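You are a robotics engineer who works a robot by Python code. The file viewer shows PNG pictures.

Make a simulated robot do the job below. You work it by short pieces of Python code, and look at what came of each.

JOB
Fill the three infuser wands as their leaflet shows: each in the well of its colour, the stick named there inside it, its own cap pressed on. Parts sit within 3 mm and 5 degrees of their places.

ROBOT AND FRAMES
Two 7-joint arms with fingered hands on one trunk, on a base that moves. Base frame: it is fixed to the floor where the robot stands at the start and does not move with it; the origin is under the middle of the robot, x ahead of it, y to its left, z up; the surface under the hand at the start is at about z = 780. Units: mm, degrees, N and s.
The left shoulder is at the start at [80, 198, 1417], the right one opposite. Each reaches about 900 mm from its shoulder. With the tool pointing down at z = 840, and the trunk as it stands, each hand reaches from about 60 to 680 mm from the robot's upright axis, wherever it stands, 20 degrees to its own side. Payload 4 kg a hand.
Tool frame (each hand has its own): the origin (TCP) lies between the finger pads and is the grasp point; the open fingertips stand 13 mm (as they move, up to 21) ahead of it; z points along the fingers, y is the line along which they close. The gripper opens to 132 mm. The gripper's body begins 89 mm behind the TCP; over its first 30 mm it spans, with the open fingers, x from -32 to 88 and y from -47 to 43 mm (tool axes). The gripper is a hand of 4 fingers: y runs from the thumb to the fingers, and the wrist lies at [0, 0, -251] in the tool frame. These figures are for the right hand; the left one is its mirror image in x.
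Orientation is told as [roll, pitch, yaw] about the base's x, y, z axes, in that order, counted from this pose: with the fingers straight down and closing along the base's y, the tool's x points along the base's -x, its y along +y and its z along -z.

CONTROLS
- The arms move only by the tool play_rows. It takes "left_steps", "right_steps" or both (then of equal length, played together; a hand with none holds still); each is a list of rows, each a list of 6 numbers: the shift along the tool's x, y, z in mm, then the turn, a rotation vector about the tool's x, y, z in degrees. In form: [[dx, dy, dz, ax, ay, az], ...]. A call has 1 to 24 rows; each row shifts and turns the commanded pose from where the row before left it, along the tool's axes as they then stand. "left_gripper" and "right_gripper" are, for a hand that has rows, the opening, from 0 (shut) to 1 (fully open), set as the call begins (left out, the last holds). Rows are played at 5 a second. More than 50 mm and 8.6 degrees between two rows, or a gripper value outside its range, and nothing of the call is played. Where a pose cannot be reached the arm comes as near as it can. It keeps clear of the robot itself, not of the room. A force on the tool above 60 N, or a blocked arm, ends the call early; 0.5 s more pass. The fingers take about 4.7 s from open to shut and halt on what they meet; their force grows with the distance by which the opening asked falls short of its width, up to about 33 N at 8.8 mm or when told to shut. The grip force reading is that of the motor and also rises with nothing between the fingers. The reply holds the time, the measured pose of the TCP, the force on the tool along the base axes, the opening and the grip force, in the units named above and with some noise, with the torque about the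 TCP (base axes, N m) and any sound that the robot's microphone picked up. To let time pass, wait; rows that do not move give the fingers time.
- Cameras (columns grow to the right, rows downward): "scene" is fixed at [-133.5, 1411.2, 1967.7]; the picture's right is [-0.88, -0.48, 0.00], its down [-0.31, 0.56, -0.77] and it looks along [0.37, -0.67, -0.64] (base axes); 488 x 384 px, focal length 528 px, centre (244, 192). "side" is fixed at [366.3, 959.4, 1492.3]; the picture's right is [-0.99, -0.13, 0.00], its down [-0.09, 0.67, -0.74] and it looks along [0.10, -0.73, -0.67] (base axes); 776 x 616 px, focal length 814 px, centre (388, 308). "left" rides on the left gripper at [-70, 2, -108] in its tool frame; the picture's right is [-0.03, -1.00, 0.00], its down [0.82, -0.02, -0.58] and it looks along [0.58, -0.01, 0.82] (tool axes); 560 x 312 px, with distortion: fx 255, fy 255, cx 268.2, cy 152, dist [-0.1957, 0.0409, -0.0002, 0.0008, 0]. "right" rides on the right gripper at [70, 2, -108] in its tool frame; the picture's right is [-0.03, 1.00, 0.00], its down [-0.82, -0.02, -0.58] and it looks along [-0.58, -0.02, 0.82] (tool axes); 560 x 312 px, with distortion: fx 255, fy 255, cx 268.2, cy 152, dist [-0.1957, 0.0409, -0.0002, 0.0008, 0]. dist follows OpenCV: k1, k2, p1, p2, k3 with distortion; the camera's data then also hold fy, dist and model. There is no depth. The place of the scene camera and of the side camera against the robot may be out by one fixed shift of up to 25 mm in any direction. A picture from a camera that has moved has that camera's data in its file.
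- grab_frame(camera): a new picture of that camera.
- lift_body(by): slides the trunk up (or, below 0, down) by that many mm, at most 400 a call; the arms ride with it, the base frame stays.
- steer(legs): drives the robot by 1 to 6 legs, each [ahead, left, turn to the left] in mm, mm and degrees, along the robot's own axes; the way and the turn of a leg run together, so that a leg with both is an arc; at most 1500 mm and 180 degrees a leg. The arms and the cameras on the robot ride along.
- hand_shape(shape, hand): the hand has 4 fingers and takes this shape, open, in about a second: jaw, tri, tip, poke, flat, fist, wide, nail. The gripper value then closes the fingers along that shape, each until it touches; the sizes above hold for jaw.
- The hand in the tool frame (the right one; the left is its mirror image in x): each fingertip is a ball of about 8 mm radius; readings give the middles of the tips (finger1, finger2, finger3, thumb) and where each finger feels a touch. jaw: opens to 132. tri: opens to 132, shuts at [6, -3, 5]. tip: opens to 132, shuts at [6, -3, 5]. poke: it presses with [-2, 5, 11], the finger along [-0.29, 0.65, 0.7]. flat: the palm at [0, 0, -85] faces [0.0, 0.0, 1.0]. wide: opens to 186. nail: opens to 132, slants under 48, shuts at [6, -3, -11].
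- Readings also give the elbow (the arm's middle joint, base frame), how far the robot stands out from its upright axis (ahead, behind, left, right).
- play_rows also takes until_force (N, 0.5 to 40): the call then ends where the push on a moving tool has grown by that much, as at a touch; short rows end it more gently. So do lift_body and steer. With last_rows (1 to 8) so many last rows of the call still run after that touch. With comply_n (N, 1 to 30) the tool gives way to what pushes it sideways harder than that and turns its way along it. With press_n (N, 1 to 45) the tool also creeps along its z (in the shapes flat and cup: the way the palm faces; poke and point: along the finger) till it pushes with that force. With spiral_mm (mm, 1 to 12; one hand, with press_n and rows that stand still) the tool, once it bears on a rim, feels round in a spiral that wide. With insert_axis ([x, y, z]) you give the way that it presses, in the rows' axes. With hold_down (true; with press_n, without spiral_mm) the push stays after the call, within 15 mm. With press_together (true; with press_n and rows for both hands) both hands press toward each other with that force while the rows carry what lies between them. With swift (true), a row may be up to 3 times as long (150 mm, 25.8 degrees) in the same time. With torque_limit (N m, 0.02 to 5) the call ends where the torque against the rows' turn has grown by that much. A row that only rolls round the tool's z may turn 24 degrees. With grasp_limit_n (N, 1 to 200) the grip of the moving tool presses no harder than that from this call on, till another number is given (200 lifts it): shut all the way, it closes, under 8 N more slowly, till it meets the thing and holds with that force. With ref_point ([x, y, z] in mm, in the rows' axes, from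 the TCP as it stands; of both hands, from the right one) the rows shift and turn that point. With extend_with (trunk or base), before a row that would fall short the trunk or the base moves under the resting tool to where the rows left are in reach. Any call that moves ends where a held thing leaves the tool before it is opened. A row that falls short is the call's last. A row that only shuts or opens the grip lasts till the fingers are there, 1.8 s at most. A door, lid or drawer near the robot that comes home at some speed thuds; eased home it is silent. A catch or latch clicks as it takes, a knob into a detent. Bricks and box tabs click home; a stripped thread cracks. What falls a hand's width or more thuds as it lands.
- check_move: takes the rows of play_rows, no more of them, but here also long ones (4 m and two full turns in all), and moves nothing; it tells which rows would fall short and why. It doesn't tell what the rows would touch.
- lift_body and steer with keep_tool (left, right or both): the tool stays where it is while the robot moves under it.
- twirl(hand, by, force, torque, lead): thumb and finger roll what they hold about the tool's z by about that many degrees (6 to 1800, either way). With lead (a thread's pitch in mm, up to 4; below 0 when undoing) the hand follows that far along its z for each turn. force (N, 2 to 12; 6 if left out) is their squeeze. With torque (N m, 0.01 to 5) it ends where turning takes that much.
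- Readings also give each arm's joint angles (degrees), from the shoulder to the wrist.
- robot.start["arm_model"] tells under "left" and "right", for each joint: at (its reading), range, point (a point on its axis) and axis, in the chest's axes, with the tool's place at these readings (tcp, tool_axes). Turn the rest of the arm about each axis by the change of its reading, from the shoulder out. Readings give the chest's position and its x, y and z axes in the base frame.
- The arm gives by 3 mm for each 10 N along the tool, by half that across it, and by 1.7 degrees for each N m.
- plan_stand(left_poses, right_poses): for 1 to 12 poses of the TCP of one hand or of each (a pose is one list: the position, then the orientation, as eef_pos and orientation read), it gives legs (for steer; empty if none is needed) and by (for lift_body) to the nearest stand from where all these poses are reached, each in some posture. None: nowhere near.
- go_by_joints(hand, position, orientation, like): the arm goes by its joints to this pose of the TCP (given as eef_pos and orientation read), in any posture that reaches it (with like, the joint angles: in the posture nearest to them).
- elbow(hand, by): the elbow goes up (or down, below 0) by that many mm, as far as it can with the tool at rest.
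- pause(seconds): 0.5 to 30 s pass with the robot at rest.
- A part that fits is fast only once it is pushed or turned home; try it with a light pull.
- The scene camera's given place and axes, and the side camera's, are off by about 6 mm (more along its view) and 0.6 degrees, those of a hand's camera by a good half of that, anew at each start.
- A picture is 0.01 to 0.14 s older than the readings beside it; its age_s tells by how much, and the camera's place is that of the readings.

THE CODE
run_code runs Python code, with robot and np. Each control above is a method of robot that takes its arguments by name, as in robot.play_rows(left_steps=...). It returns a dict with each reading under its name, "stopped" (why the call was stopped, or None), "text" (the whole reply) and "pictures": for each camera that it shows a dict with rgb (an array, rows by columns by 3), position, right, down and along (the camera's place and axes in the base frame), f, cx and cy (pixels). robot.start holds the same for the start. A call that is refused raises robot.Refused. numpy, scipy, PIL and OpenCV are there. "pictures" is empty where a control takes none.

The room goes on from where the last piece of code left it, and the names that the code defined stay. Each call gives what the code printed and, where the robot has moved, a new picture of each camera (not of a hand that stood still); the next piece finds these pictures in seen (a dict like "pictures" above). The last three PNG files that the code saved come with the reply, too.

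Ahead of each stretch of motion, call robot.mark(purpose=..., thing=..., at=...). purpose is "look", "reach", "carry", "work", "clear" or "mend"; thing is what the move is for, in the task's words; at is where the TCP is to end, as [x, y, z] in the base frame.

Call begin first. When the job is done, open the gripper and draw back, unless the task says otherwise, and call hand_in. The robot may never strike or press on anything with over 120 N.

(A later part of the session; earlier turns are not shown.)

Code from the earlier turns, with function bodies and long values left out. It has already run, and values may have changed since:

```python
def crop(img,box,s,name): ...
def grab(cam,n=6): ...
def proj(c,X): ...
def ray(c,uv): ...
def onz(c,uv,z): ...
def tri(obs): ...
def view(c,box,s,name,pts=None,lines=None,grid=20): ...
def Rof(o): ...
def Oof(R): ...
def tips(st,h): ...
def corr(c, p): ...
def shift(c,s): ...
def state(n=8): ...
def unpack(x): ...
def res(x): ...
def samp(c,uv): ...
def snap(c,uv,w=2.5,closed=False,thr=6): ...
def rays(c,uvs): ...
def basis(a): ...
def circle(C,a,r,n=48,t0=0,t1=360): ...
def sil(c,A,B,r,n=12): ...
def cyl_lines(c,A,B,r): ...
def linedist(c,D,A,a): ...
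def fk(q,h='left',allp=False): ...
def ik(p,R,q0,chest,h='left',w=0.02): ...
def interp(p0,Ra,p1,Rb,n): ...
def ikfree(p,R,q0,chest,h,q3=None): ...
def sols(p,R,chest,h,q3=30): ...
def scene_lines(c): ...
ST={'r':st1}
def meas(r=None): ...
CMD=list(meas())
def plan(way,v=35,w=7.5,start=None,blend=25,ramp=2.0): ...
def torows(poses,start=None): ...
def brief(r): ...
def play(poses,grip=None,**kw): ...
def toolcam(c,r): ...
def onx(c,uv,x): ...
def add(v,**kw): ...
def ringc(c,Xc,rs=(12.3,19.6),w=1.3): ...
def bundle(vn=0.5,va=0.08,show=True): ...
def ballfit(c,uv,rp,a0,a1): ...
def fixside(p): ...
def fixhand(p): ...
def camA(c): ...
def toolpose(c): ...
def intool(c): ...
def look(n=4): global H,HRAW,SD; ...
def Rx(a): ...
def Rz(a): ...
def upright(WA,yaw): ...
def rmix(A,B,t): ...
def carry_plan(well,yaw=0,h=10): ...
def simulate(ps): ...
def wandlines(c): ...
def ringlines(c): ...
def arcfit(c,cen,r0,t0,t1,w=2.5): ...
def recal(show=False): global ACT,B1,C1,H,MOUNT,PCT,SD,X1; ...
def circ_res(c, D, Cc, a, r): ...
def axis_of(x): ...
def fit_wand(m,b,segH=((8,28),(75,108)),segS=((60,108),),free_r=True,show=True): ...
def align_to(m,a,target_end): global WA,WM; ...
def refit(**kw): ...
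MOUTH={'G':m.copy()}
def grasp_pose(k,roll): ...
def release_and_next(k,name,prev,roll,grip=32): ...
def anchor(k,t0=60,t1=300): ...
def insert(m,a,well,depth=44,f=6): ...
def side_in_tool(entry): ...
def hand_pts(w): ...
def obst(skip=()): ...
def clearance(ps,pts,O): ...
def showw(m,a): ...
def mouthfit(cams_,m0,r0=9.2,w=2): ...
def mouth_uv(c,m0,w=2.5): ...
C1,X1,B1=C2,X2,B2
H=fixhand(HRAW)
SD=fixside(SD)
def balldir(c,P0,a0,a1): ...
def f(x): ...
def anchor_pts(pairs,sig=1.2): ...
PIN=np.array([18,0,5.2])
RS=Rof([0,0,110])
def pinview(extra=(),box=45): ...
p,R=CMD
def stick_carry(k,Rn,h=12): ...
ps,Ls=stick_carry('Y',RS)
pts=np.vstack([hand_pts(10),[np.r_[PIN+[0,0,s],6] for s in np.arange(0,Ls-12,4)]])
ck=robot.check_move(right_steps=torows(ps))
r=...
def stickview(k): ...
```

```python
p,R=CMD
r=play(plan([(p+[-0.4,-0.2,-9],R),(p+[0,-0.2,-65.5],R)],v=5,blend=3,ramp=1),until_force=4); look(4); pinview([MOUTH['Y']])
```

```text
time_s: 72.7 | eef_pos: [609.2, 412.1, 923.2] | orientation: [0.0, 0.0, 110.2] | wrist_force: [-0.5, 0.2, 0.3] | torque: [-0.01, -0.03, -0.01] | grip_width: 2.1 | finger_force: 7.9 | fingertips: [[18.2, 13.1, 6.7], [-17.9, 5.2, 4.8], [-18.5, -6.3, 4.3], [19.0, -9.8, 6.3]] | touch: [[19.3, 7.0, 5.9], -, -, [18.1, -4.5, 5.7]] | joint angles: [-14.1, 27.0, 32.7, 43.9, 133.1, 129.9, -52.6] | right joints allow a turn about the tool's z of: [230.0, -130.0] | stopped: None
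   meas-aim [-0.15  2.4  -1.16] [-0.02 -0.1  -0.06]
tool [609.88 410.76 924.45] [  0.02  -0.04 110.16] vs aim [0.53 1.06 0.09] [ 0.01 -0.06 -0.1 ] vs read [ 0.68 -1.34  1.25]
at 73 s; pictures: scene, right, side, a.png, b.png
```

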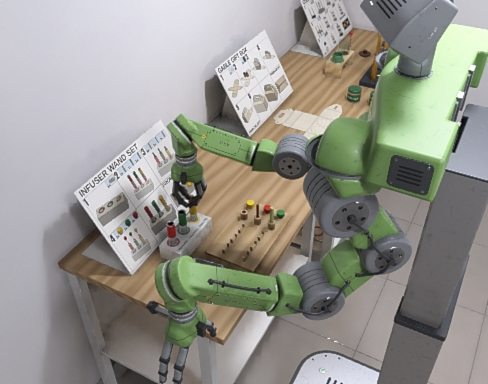

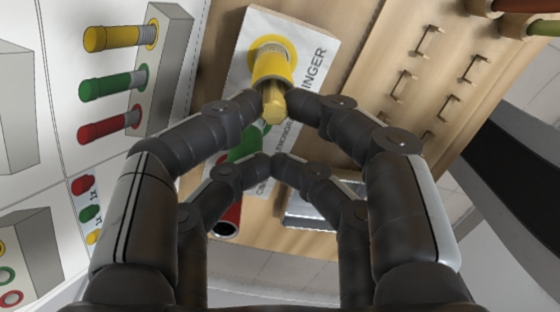

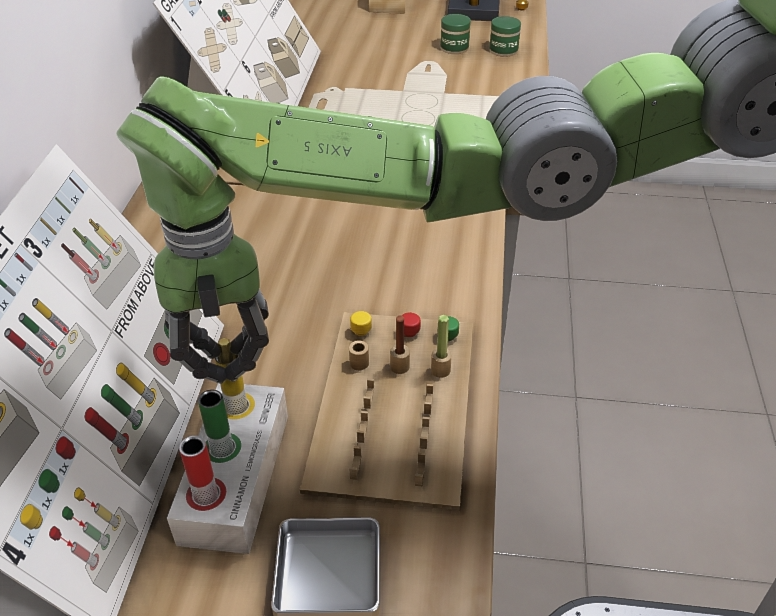

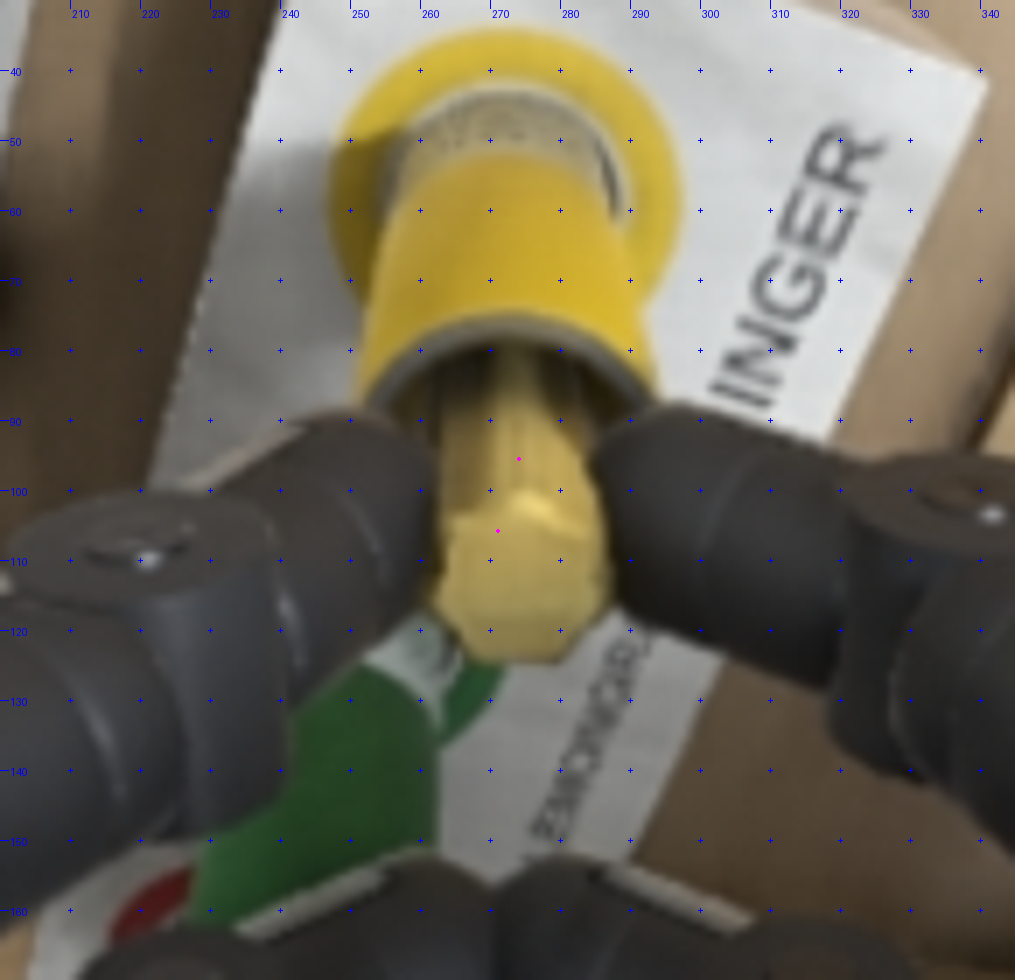

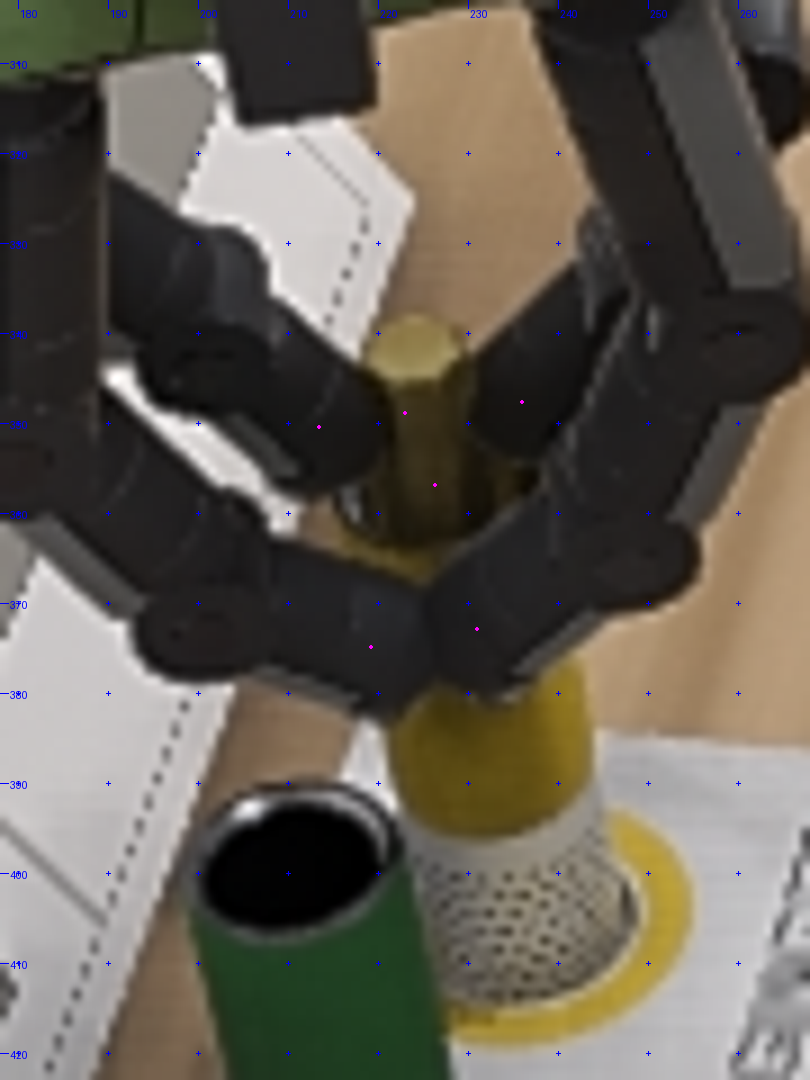

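```python
def next_stick(k,name,prev):
    p,R=CMD
    robot.mark(purpose='clear',thing=prev,at=(p+[0,0,20]).round(0).tolist())
    r=play([(p,R)],grip=21)
    h=fixhand(grab('right',2)); view(h,(200,30,345,170),4,'c.png')
    pg=X1['st'+k]-[0,0,7.5]-RS@(PIN+[0,0.6,0])
    ps=plan([(p+[-8,-5,22],R),(pg+[10,4,48],RS),(pg+[0,0,22],RS),(pg,RS)],v=25,w=6,blend=[20,30,8],ramp=3.5)
    print(len(ps),clearance(ps,hand_pts(20),obst(['stY'])))
    robot.mark(purpose='reach',thing=name,at=pg.round(0).tolist())
    r=play(ps); look(5); pinview([X1['st'+k]]); print(proj(H,X1['st'+k]),CMD[1].T@(X1['st'+k]-CMD[0]))
CMD[0]=CMD[0]+[-0.6,-0.6,0]
next_stick('G','lemongrass stick','ginger stick')
```

```text
time_s: 74.1 | eef_pos: [608.7, 411.9, 923.2] | orientation: [0.0, 0.0, 110.2] | wrist_force: [0.5, -0.6, -0.3] | mean force: [0.02, 0.0, -0.16] | torque: [0.01, 0.01, 0.01] | grip_width: 20.6 | finger_force: 0.3 | fingertips: [[18.1, 18.5, 4.9], [-17.6, 17.4, 5.4], [-17.6, -17.9, 5.6], [18.9, -19.3, 6.3]] | joint angles: [-14.1, 26.8, 32.8, 44.0, 133.0, 130.0, -52.7] | right joints allow a turn about the tool's z of: [230.0, -130.0] | stopped: None
   meas-aim [-0.58  1.74 -1.25] [-0.03 -0.04  0.04]
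15 {'hY': (82.1, 14), 'wY': (7.1, 0), 'stR': (12.8, 14), 'hR': (50.0, 14), 'wR': (59.5, 0), 'stG': (3.2, 14), 'hG': (44.0, 14), 'wG': (8.8, 0), 'board': (73.6, 14)}
time_s: 77.6 | eef_pos: [391.2, 292.2, 873.0] | orientation: [0.1, 0.0, 109.7] | wrist_force: [0.0, 0.8, -0.3] | torque: [0.0, 0.01, 0.0] | grip_width: 20.8 | finger_force: 0.0 | fingertips: [[18.1, 18.5, 4.9], [-17.6, 17.4, 5.4], [-17.6, -17.9, 5.6], [18.9, -19.3, 6.3]] | joint angles: [-3.1, -31.9, 55.6, 85.8, 125.1, 141.3, -71.0] | right joints allow a turn about the tool's z of: [260.0, -110.0] | stopped: None
   meas-aim [-0.98  1.01 -0.63] [-0.03  0.09 -0.3 ]
tool [391.06 291.09 874.47] [  0.13   0.03 109.62] vs aim [-1.12 -0.1   0.84] [-0.07  0.11 -0.38] vs read [-0.14 -1.11  1.47]
[[269.95 111.42]] [18.29 -0.6  -1.46]
at 78 s; pictures: scene, right, side, c.png, a.png, b.png
```

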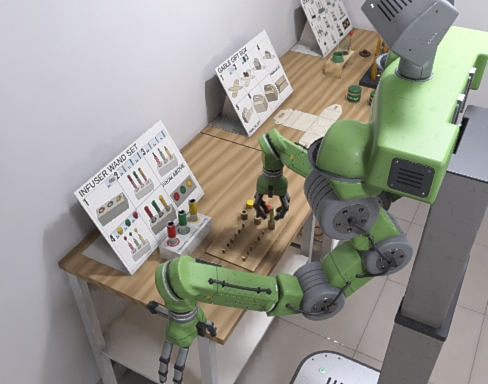

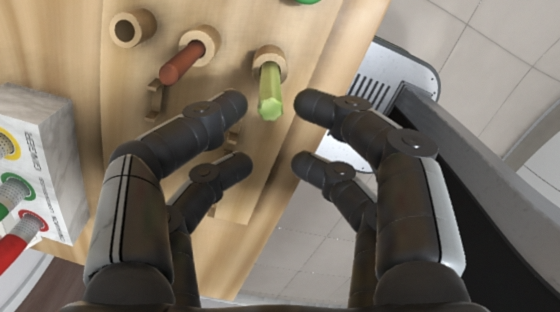

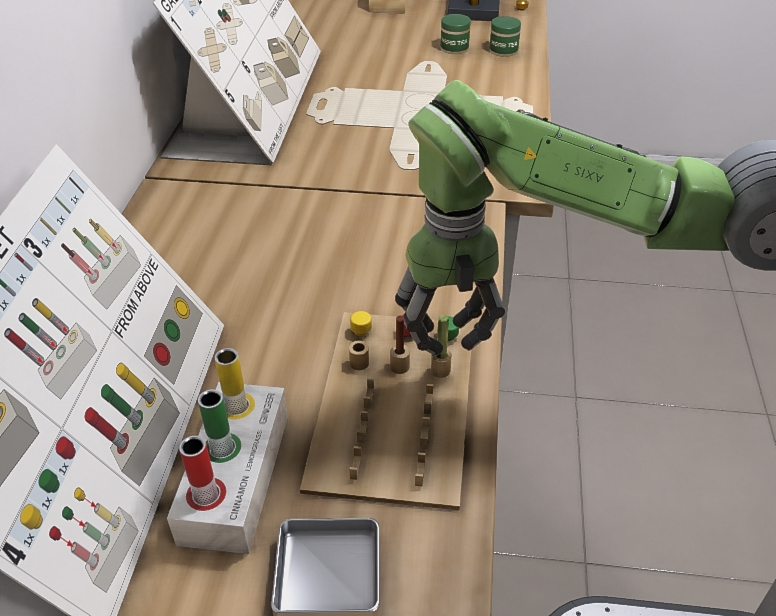

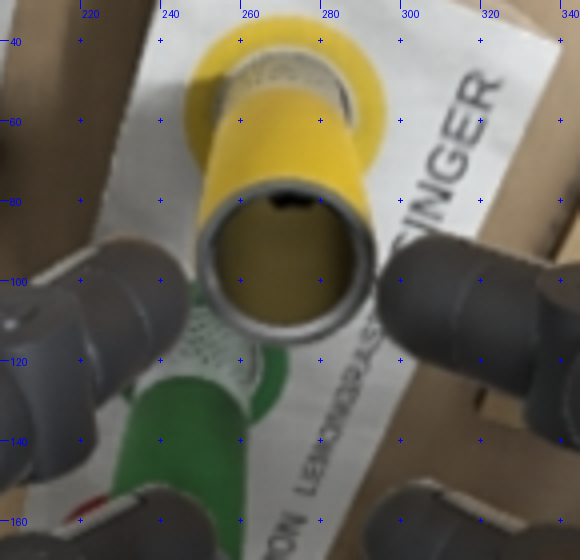

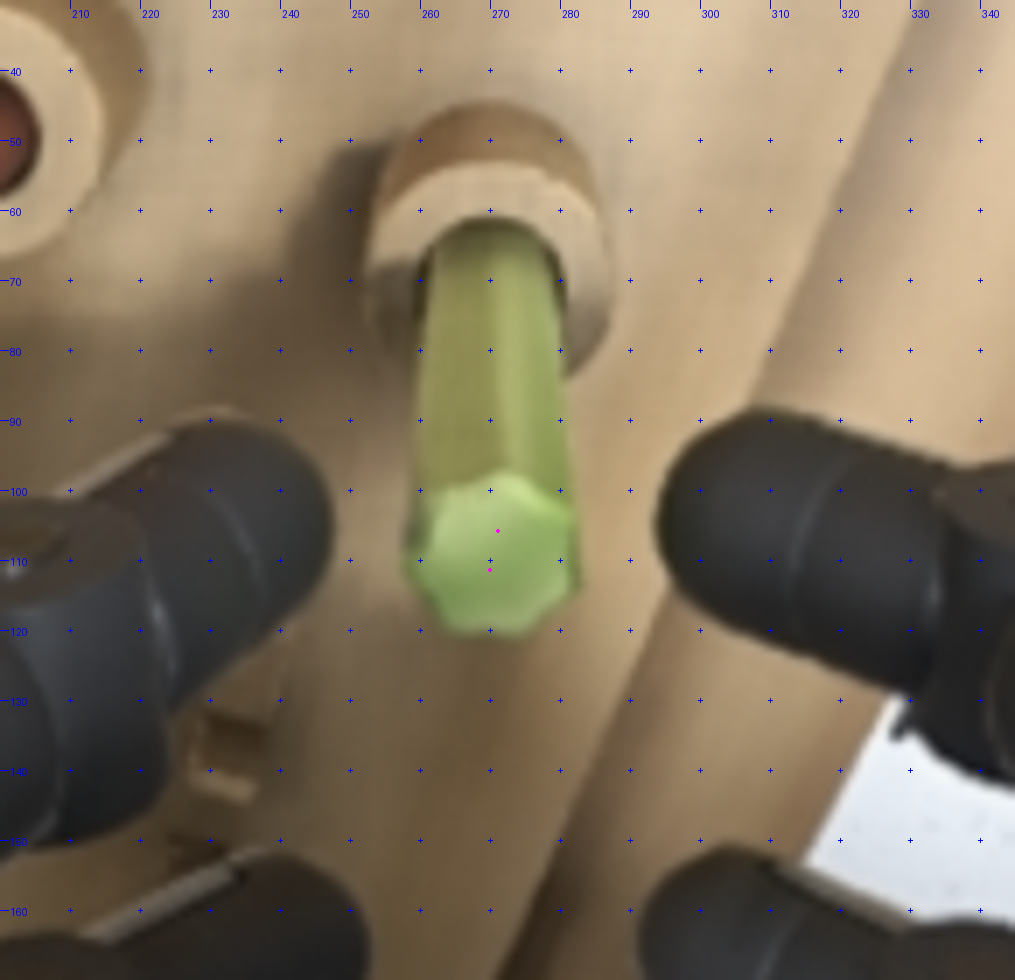

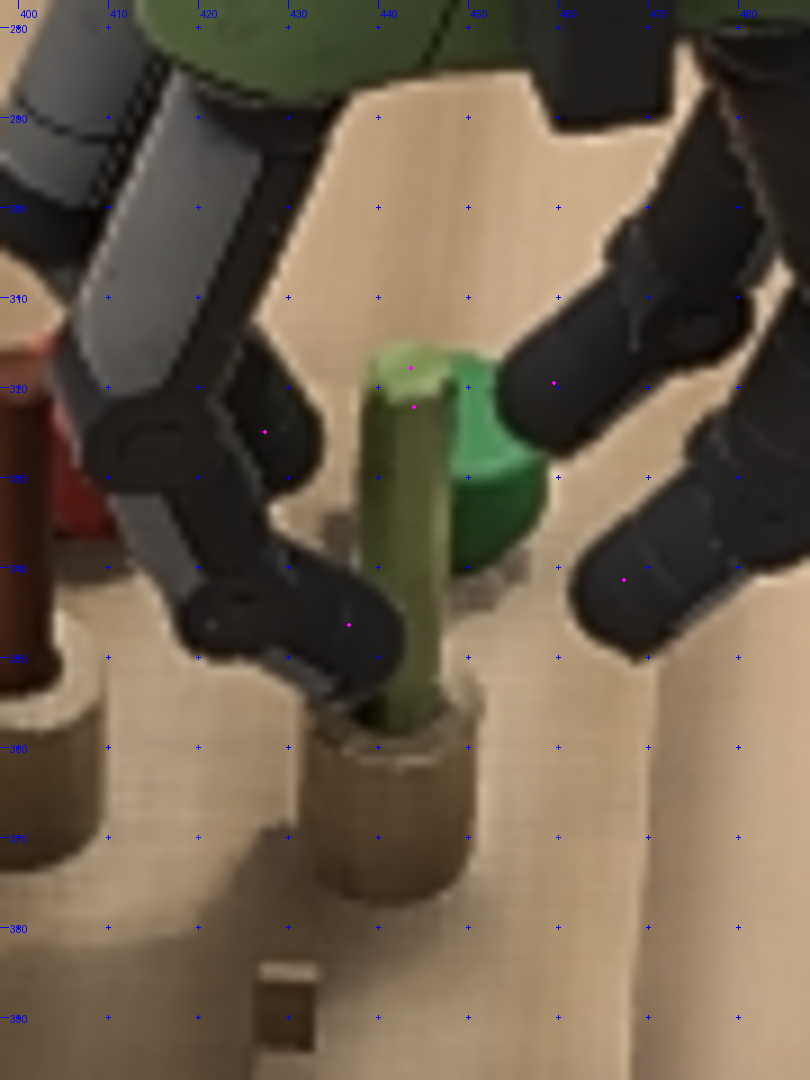

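```python
def pinch_and_carry(k,name,d):
    global Ls
    p,R=CMD
    r=play([(p+R@d,R)]*4,grip=0,grasp_limit_n=8); look(2); view(H,(200,30,345,170),4,'c.png')
    if r['right_finger_force']<4 or r['right_fingertips'][0][1]-r['right_fingertips'][3][1]<17: print('check grip'); return
    ps,Ls=stick_carry(k,RS); print(len(ps),Ls)
    pts=np.vstack([hand_pts(10),[np.r_[PIN+[0,0,s],6] for s in np.arange(0,Ls-12,4)]])
    cl=clearance(ps,pts,obst(['stY','stG','st'+k,'h'+k])); print(cl)
    ck=robot.check_move(right_steps=torows(ps)); print(ck['text'])
    if 'every row' in ck['text'] and min(v[0] for kk,v in cl.items() if kk!='board')>4:
        robot.mark(purpose='carry',thing=name,at=(MOUTH[k]+[0,0,13]-RS@PIN).round(0).tolist())
        r=play(ps); look(6); stickview(k)
pinch_and_carry('G','lemongrass stick',[1.2,-0.9,0.8])
```

```text
time_s: 78.9 | eef_pos: [391.8, 292.8, 871.7] | orientation: [0.1, 0.0, 109.7] | wrist_force: [-0.8, 0.0, -0.2] | mean force: [0.19, -0.29, 0.27] | torque: [-0.02, 0.01, 0.02] | grip_width: 5.6 | finger_force: 8.3 | fingertips: [[18.5, 14.0, 5.4], [-18.0, 8.3, 6.4], [-18.1, -5.5, 5.7], [18.8, -12.1, 5.0]] | touch: [[18.6, 7.0, 5.1], -, -, [18.3, -4.2, 5.1]] | joint angles: [-3.0, -31.5, 55.2, 85.6, 125.4, 140.9, -70.8] | right joints allow a turn about the tool's z of: [260.0, -110.0] | stopped: None
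   meas-aim [-0.51  2.54 -1.97] [ 0.03 -0.02  0.08]
tool [391.73 291.68 874.07] [  0.18  -0.06 109.69] vs aim [-0.58  1.42  0.4 ] [0.06 0.08 0.06] vs read [-0.07 -1.12  2.37]
16 87.63345982324574
{'hY': (79.7, 5), 'wY': (35.9, 13), 'stR': (17.6, 0), 'hR': (31.4, 0), 'wR': (45.9, 15), 'wG': (9.1, 15), 'board': (6.1, 0)}
every row is in reach
right fingertips at the last pose, as now bent (base frame): [[603.0, 447.0, 998.0], [596.0, 483.0, 996.0], [609.0, 488.0, 998.0], [627.0, 455.0, 998.0]]
time_s: 82.6 | eef_pos: [609.1, 469.7, 1003.6] | orientation: [0.2, -0.1, 110.2] | wrist_force: [-0.5, -0.1, 0.1] | torque: [-0.03, 0.0, -0.01] | grip_width: 6.4 | finger_force: 8.2 | fingertips: [[17.4, 12.1, 3.7], [-17.9, 6.9, 4.4], [-18.1, -4.7, 3.9], [19.2, -10.9, 3.7]] | touch: [[18.7, 6.4, 3.6], -, -, [18.1, -4.8, 3.7]] | joint angles: [-19.8, 34.6, 34.9, 42.4, 121.2, 146.3, -58.7] | right joints allow a turn about the tool's z of: [240.0, -130.0] | stopped: None
   meas-aim [ 0.    1.42 -0.63] [0.03 0.22 0.2 ]
tool [ 609.09  468.34 1006.12] [  0.14  -0.02 110.15] vs aim [-0.01  0.06  1.89] [-0.03  0.14  0.15] vs read [-0.01 -1.36  2.52]
[[273.48 112.74]
 [271.68  61.64]
 [271.28  57.01]]
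[[193.06 324.23]
 [208.44 389.63]
 [210.47 399.08]]
at 83 s; pictures: scene, right, side, c.png, a.png, b.png
```

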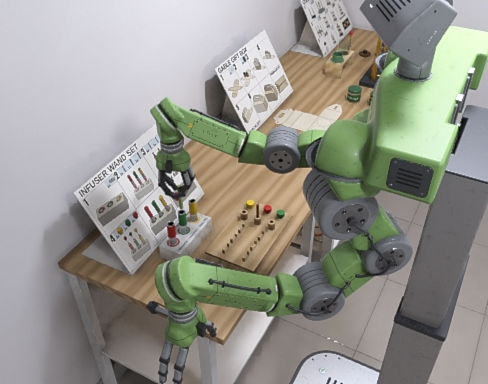

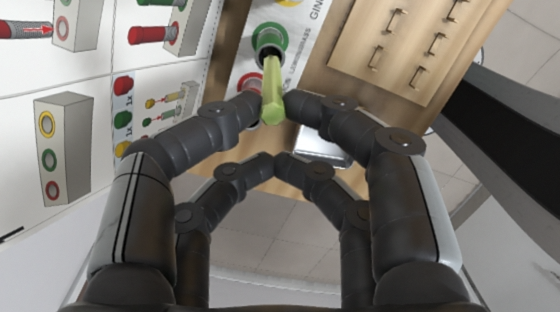

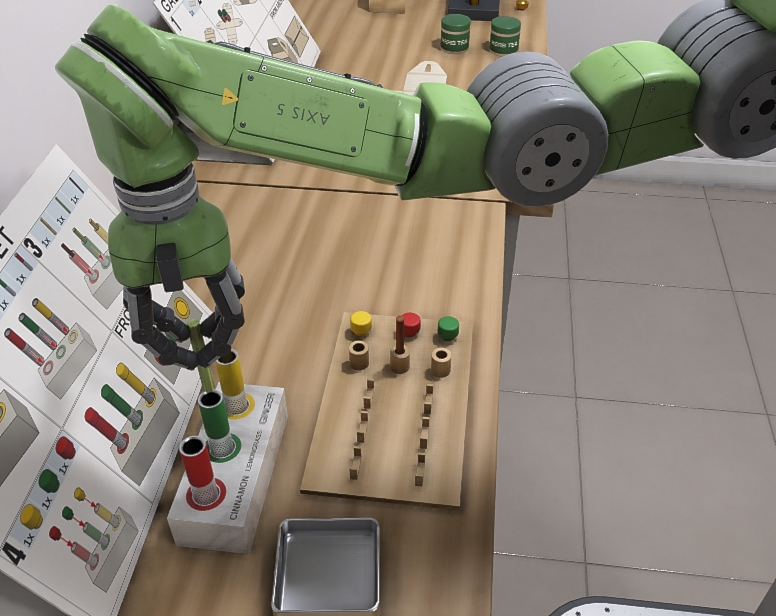

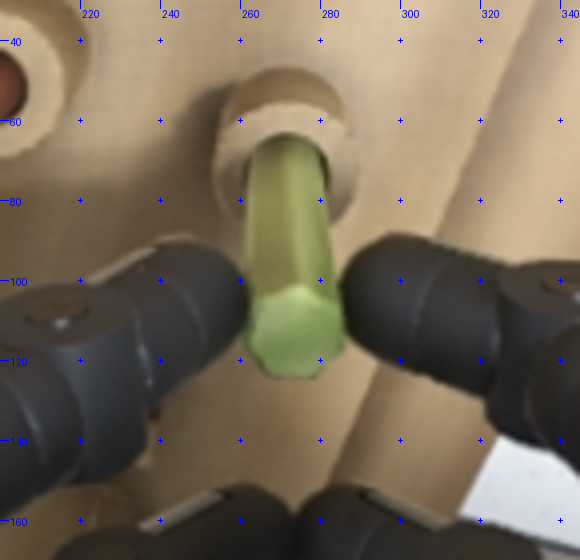

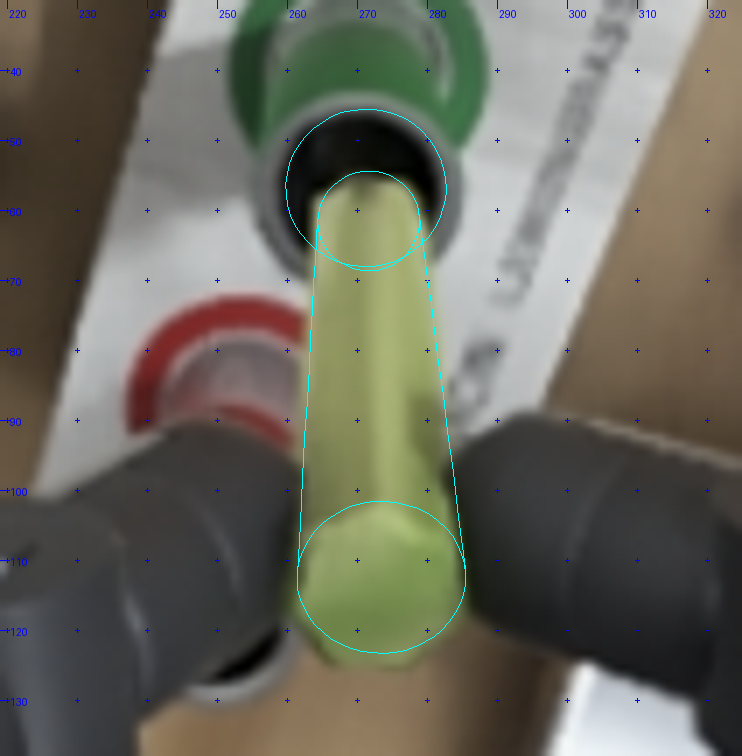

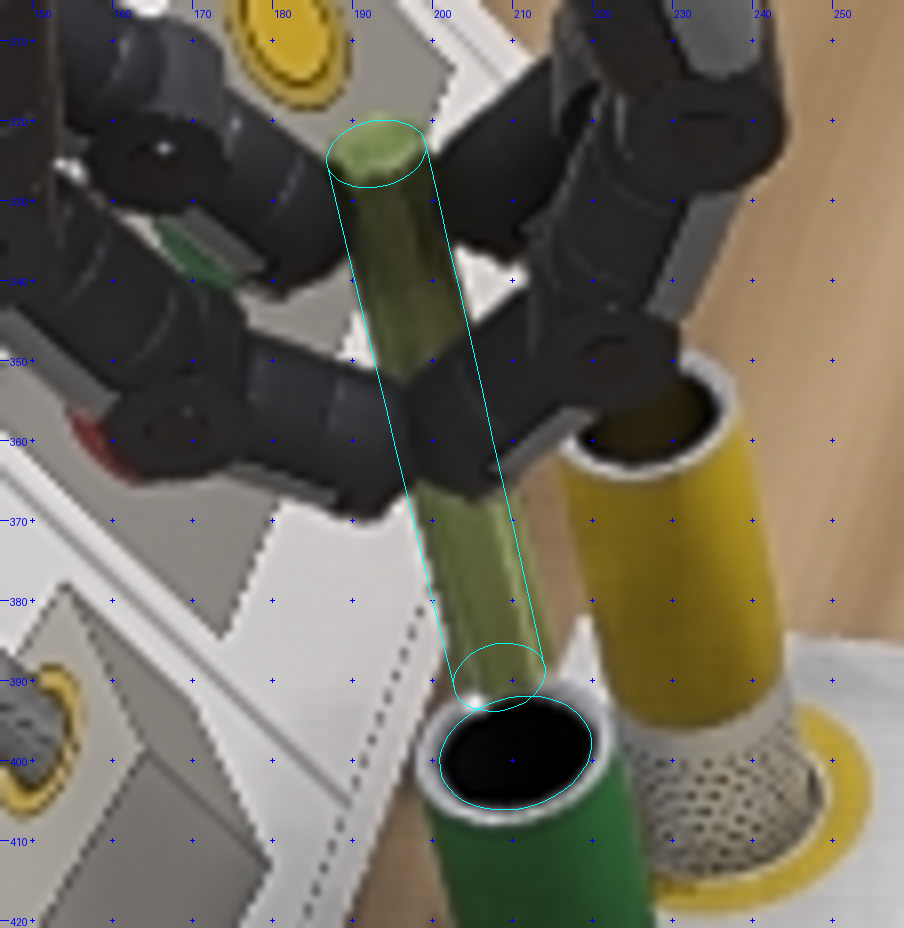

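```python
p,R=CMD; d=R@[0.6,-0.5,0]
r=play(plan([(p+d+[0,0,-9],R),(np.r_[(p+d)[:2],925.0],R)],v=5,blend=3,ramp=1),until_force=4); look(3)
view(H,(200,30,345,170),4,'d.png')
if not r['stopped']: next_stick('R','cinnamon stick','lemongrass stick')
```

```text
time_s: 86.4 | eef_pos: [609.6, 468.2, 920.9] | orientation: [0.1, 0.0, 110.2] | wrist_force: [0.1, -0.1, -0.3] | torque: [0.01, 0.01, 0.03] | grip_width: 6.4 | finger_force: 7.9 | fingertips: [[17.4, 12.1, 3.7], [-17.9, 6.9, 4.4], [-18.1, -4.7, 3.9], [19.2, -10.9, 3.7]] | touch: [[18.9, 6.1, 4.1], -, -, [18.2, -5.6, 4.2]] | joint angles: [-19.7, 35.2, 21.5, 46.4, 133.3, 129.4, -46.6] | right joints allow a turn about the tool's z of: [220.0, -130.0] | stopped: None
   meas-aim [-0.17  0.25 -4.1 ] [-0.   -0.05  0.05]
tool [610.37 467.96 922.66] [  0.09   0.04 110.2 ] vs aim [ 0.6   0.01 -2.34] [-0.03 -0.07  0.05] vs read [ 0.77 -0.24  1.76]
time_s: 87.7 | eef_pos: [609.8, 468.2, 921.2] | orientation: [0.1, -0.1, 110.2] | wrist_force: [-0.2, 0.7, 0.9] | mean force: [0.02, 0.22, 0.12] | torque: [-0.04, -0.01, 0.0] | grip_width: 21.7 | finger_force: 0.0 | fingertips: [[18.8, 20.2, 5.1], [-17.5, 17.9, 4.8], [-17.4, -18.3, 5.3], [18.4, -17.8, 5.0]] | joint angles: [-19.7, 35.3, 21.5, 46.4, 133.3, 129.4, -46.6] | right joints allow a turn about the tool's z of: [220.0, -130.0] | stopped: None
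   meas-aim [-0.57  0.24 -1.46] [ 0.13  0.06 -0.  ]
15 {'hY': (43.7, 14), 'wY': (24.5, 4), 'stR': (3.2, 14), 'hR': (37.3, 14), 'wR': (7.7, 0), 'stG': (7.4, 14), 'hG': (44.5, 14), 'wG': (5.0, 0), 'board': (66.7, 14)}
time_s: 91.0 | eef_pos: [443.4, 292.4, 863.9] | orientation: [0.0, 0.0, 110.1] | wrist_force: [0.2, -0.7, 1.0] | torque: [0.0, -0.01, -0.01] | grip_width: 22.1 | finger_force: 0.1 | fingertips: [[18.8, 20.2, 5.1], [-17.5, 17.9, 4.8], [-17.4, -18.3, 5.3], [18.4, -17.8, 5.0]] | joint angles: [-2.4, -17.7, 46.8, 80.3, 125.5, 140.7, -71.8] | right joints allow a turn about the tool's z of: [260.0, -110.0] | stopped: None
   meas-aim [ 1.07  1.07 -2.83] [0.  0.  0.1]
tool [441.74 290.81 865.87] [  0.15   0.03 110.04] vs aim [-0.59 -0.52 -0.86] [-0.08  0.13  0.04] vs read [-1.66 -1.59  1.97]
[[271.06 114.19]] [17.71 -0.12 -3.15]
at 91 s; pictures: scene, right, side, c.png, a.png, b.png
```

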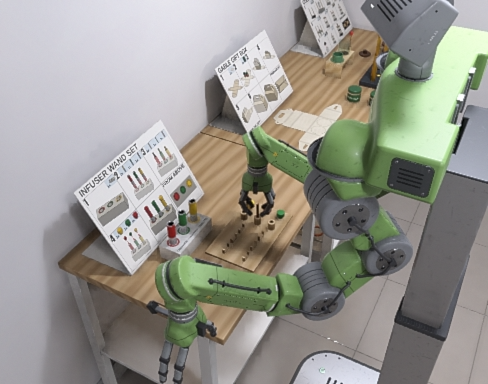

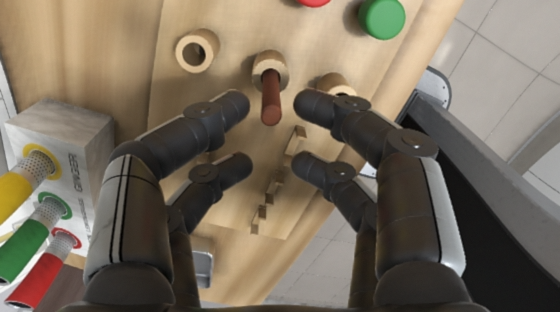

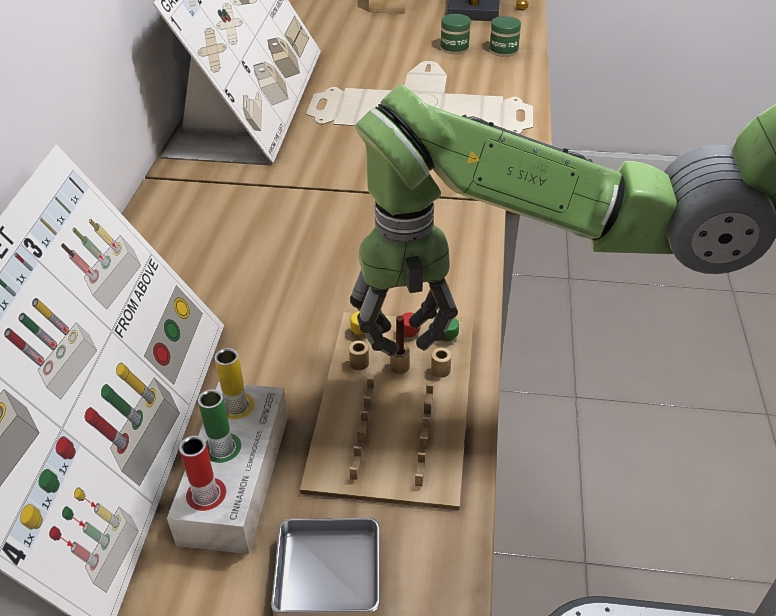

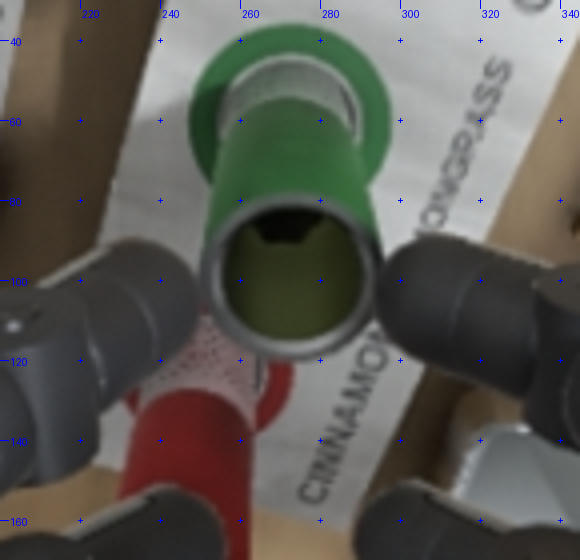

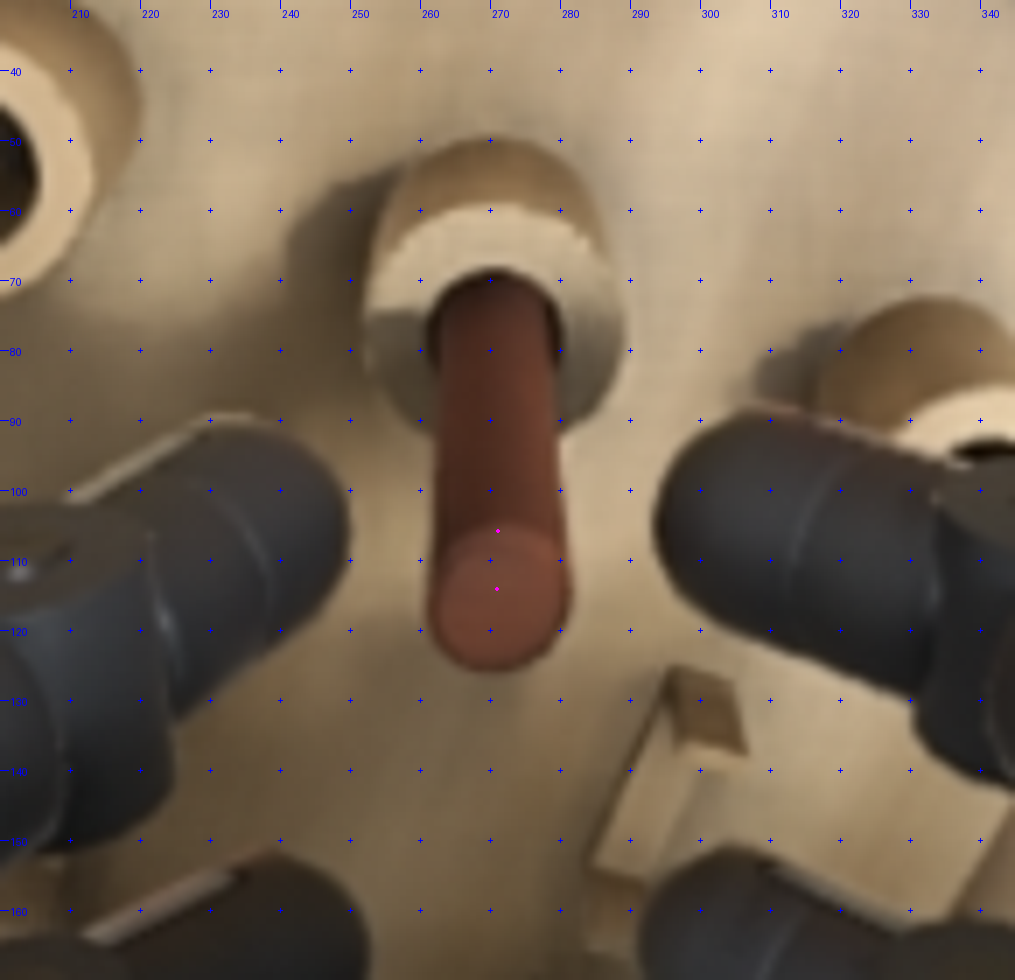

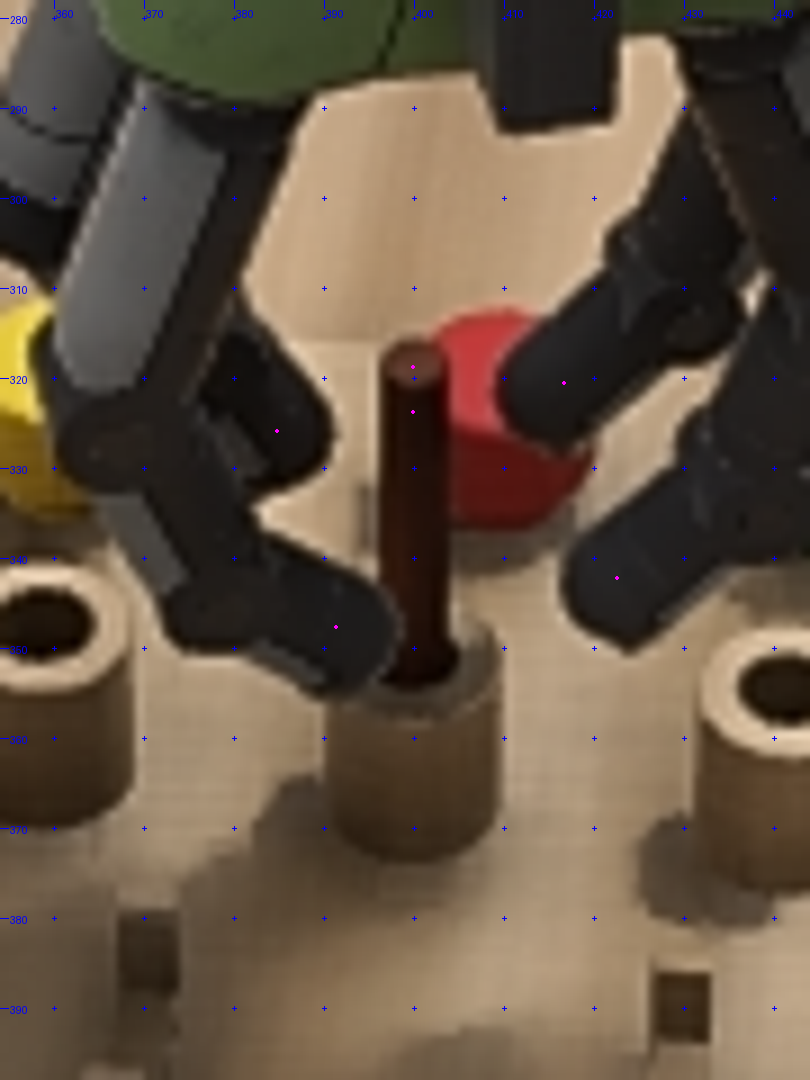

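```python
pinch_and_carry('R','cinnamon stick',[-0.6,-0.4,0])
```

```text
time_s: 93.6 | eef_pos: [443.5, 292.5, 863.8] | orientation: [0.0, 0.0, 110.1] | wrist_force: [-0.7, 0.2, 0.8] | mean force: [-0.16, -0.06, -0.2] | torque: [0.02, -0.03, -0.01] | grip_width: 4.5 | finger_force: 8.0 | fingertips: [[18.3, 10.5, 4.7], [-17.8, 6.1, 5.4], [-17.7, -5.1, 4.8], [18.6, -11.7, 5.4]] | touch: [[19.0, 4.4, 5.2], -, -, [17.9, -4.7, 4.6]] | joint angles: [-2.4, -17.7, 46.8, 80.3, 125.5, 140.7, -71.8] | right joints allow a turn about the tool's z of: [260.0, -110.0] | stopped: None
   meas-aim [ 1.59  0.99 -2.07] [ 0.08 -0.13  0.06]
tool [441.72 290.88 865.85] [  0.15   0.04 110.07] vs aim [-0.19 -0.63 -0.01] [-0.01 -0.    0.03] vs read [-1.78 -1.62  2.05]
17 80.72885076135049
{'hY': (30.8, 0), 'wY': (61.9, 11), 'wR': (6.2, 16), 'hG': (31.0, 1), 'wG': (34.4, 14), 'board': (1.9, 0)}
every row is in reach
right fingertips at the last pose, as now bent (base frame): [[606.0, 508.0, 993.0], [598.0, 543.0, 992.0], [608.0, 547.0, 992.0], [626.0, 514.0, 992.0]]
time_s: 97.6 | eef_pos: [610.0, 527.8, 996.4] | orientation: [-0.3, 0.1, 109.7] | wrist_force: [-0.3, -0.4, 0.5] | torque: [0.02, -0.05, 0.02] | grip_width: 4.5 | finger_force: 7.2 | fingertips: [[18.3, 10.5, 4.7], [-17.8, 6.1, 5.4], [-17.7, -5.1, 4.8], [18.6, -11.7, 5.4]] | touch: [[19.0, 5.3, 5.3], -, -, [18.4, -4.7, 4.7]] | joint angles: [-25.2, 44.2, 20.9, 44.5, 125.4, 140.7, -48.5] | right joints allow a turn about the tool's z of: [220.0, -140.0] | stopped: None
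   meas-aim [ 1.22  0.96 -0.93] [ 0.01 -0.32 -0.3 ]
tool [610.58 527.36 998.47] [ -0.16   0.12 109.74] vs aim [1.8  0.52 1.14] [-0.06 -0.19 -0.26] vs read [ 0.58 -0.44  2.07]
[[273.48 112.74]
 [271.77  64.12]
 [274.23  59.85]]
[[172.01 378.11]
 [188.05 437.78]
 [192.69 446.56]]
at 98 s; pictures: scene, right, side, c.png, a.png, b.png
```

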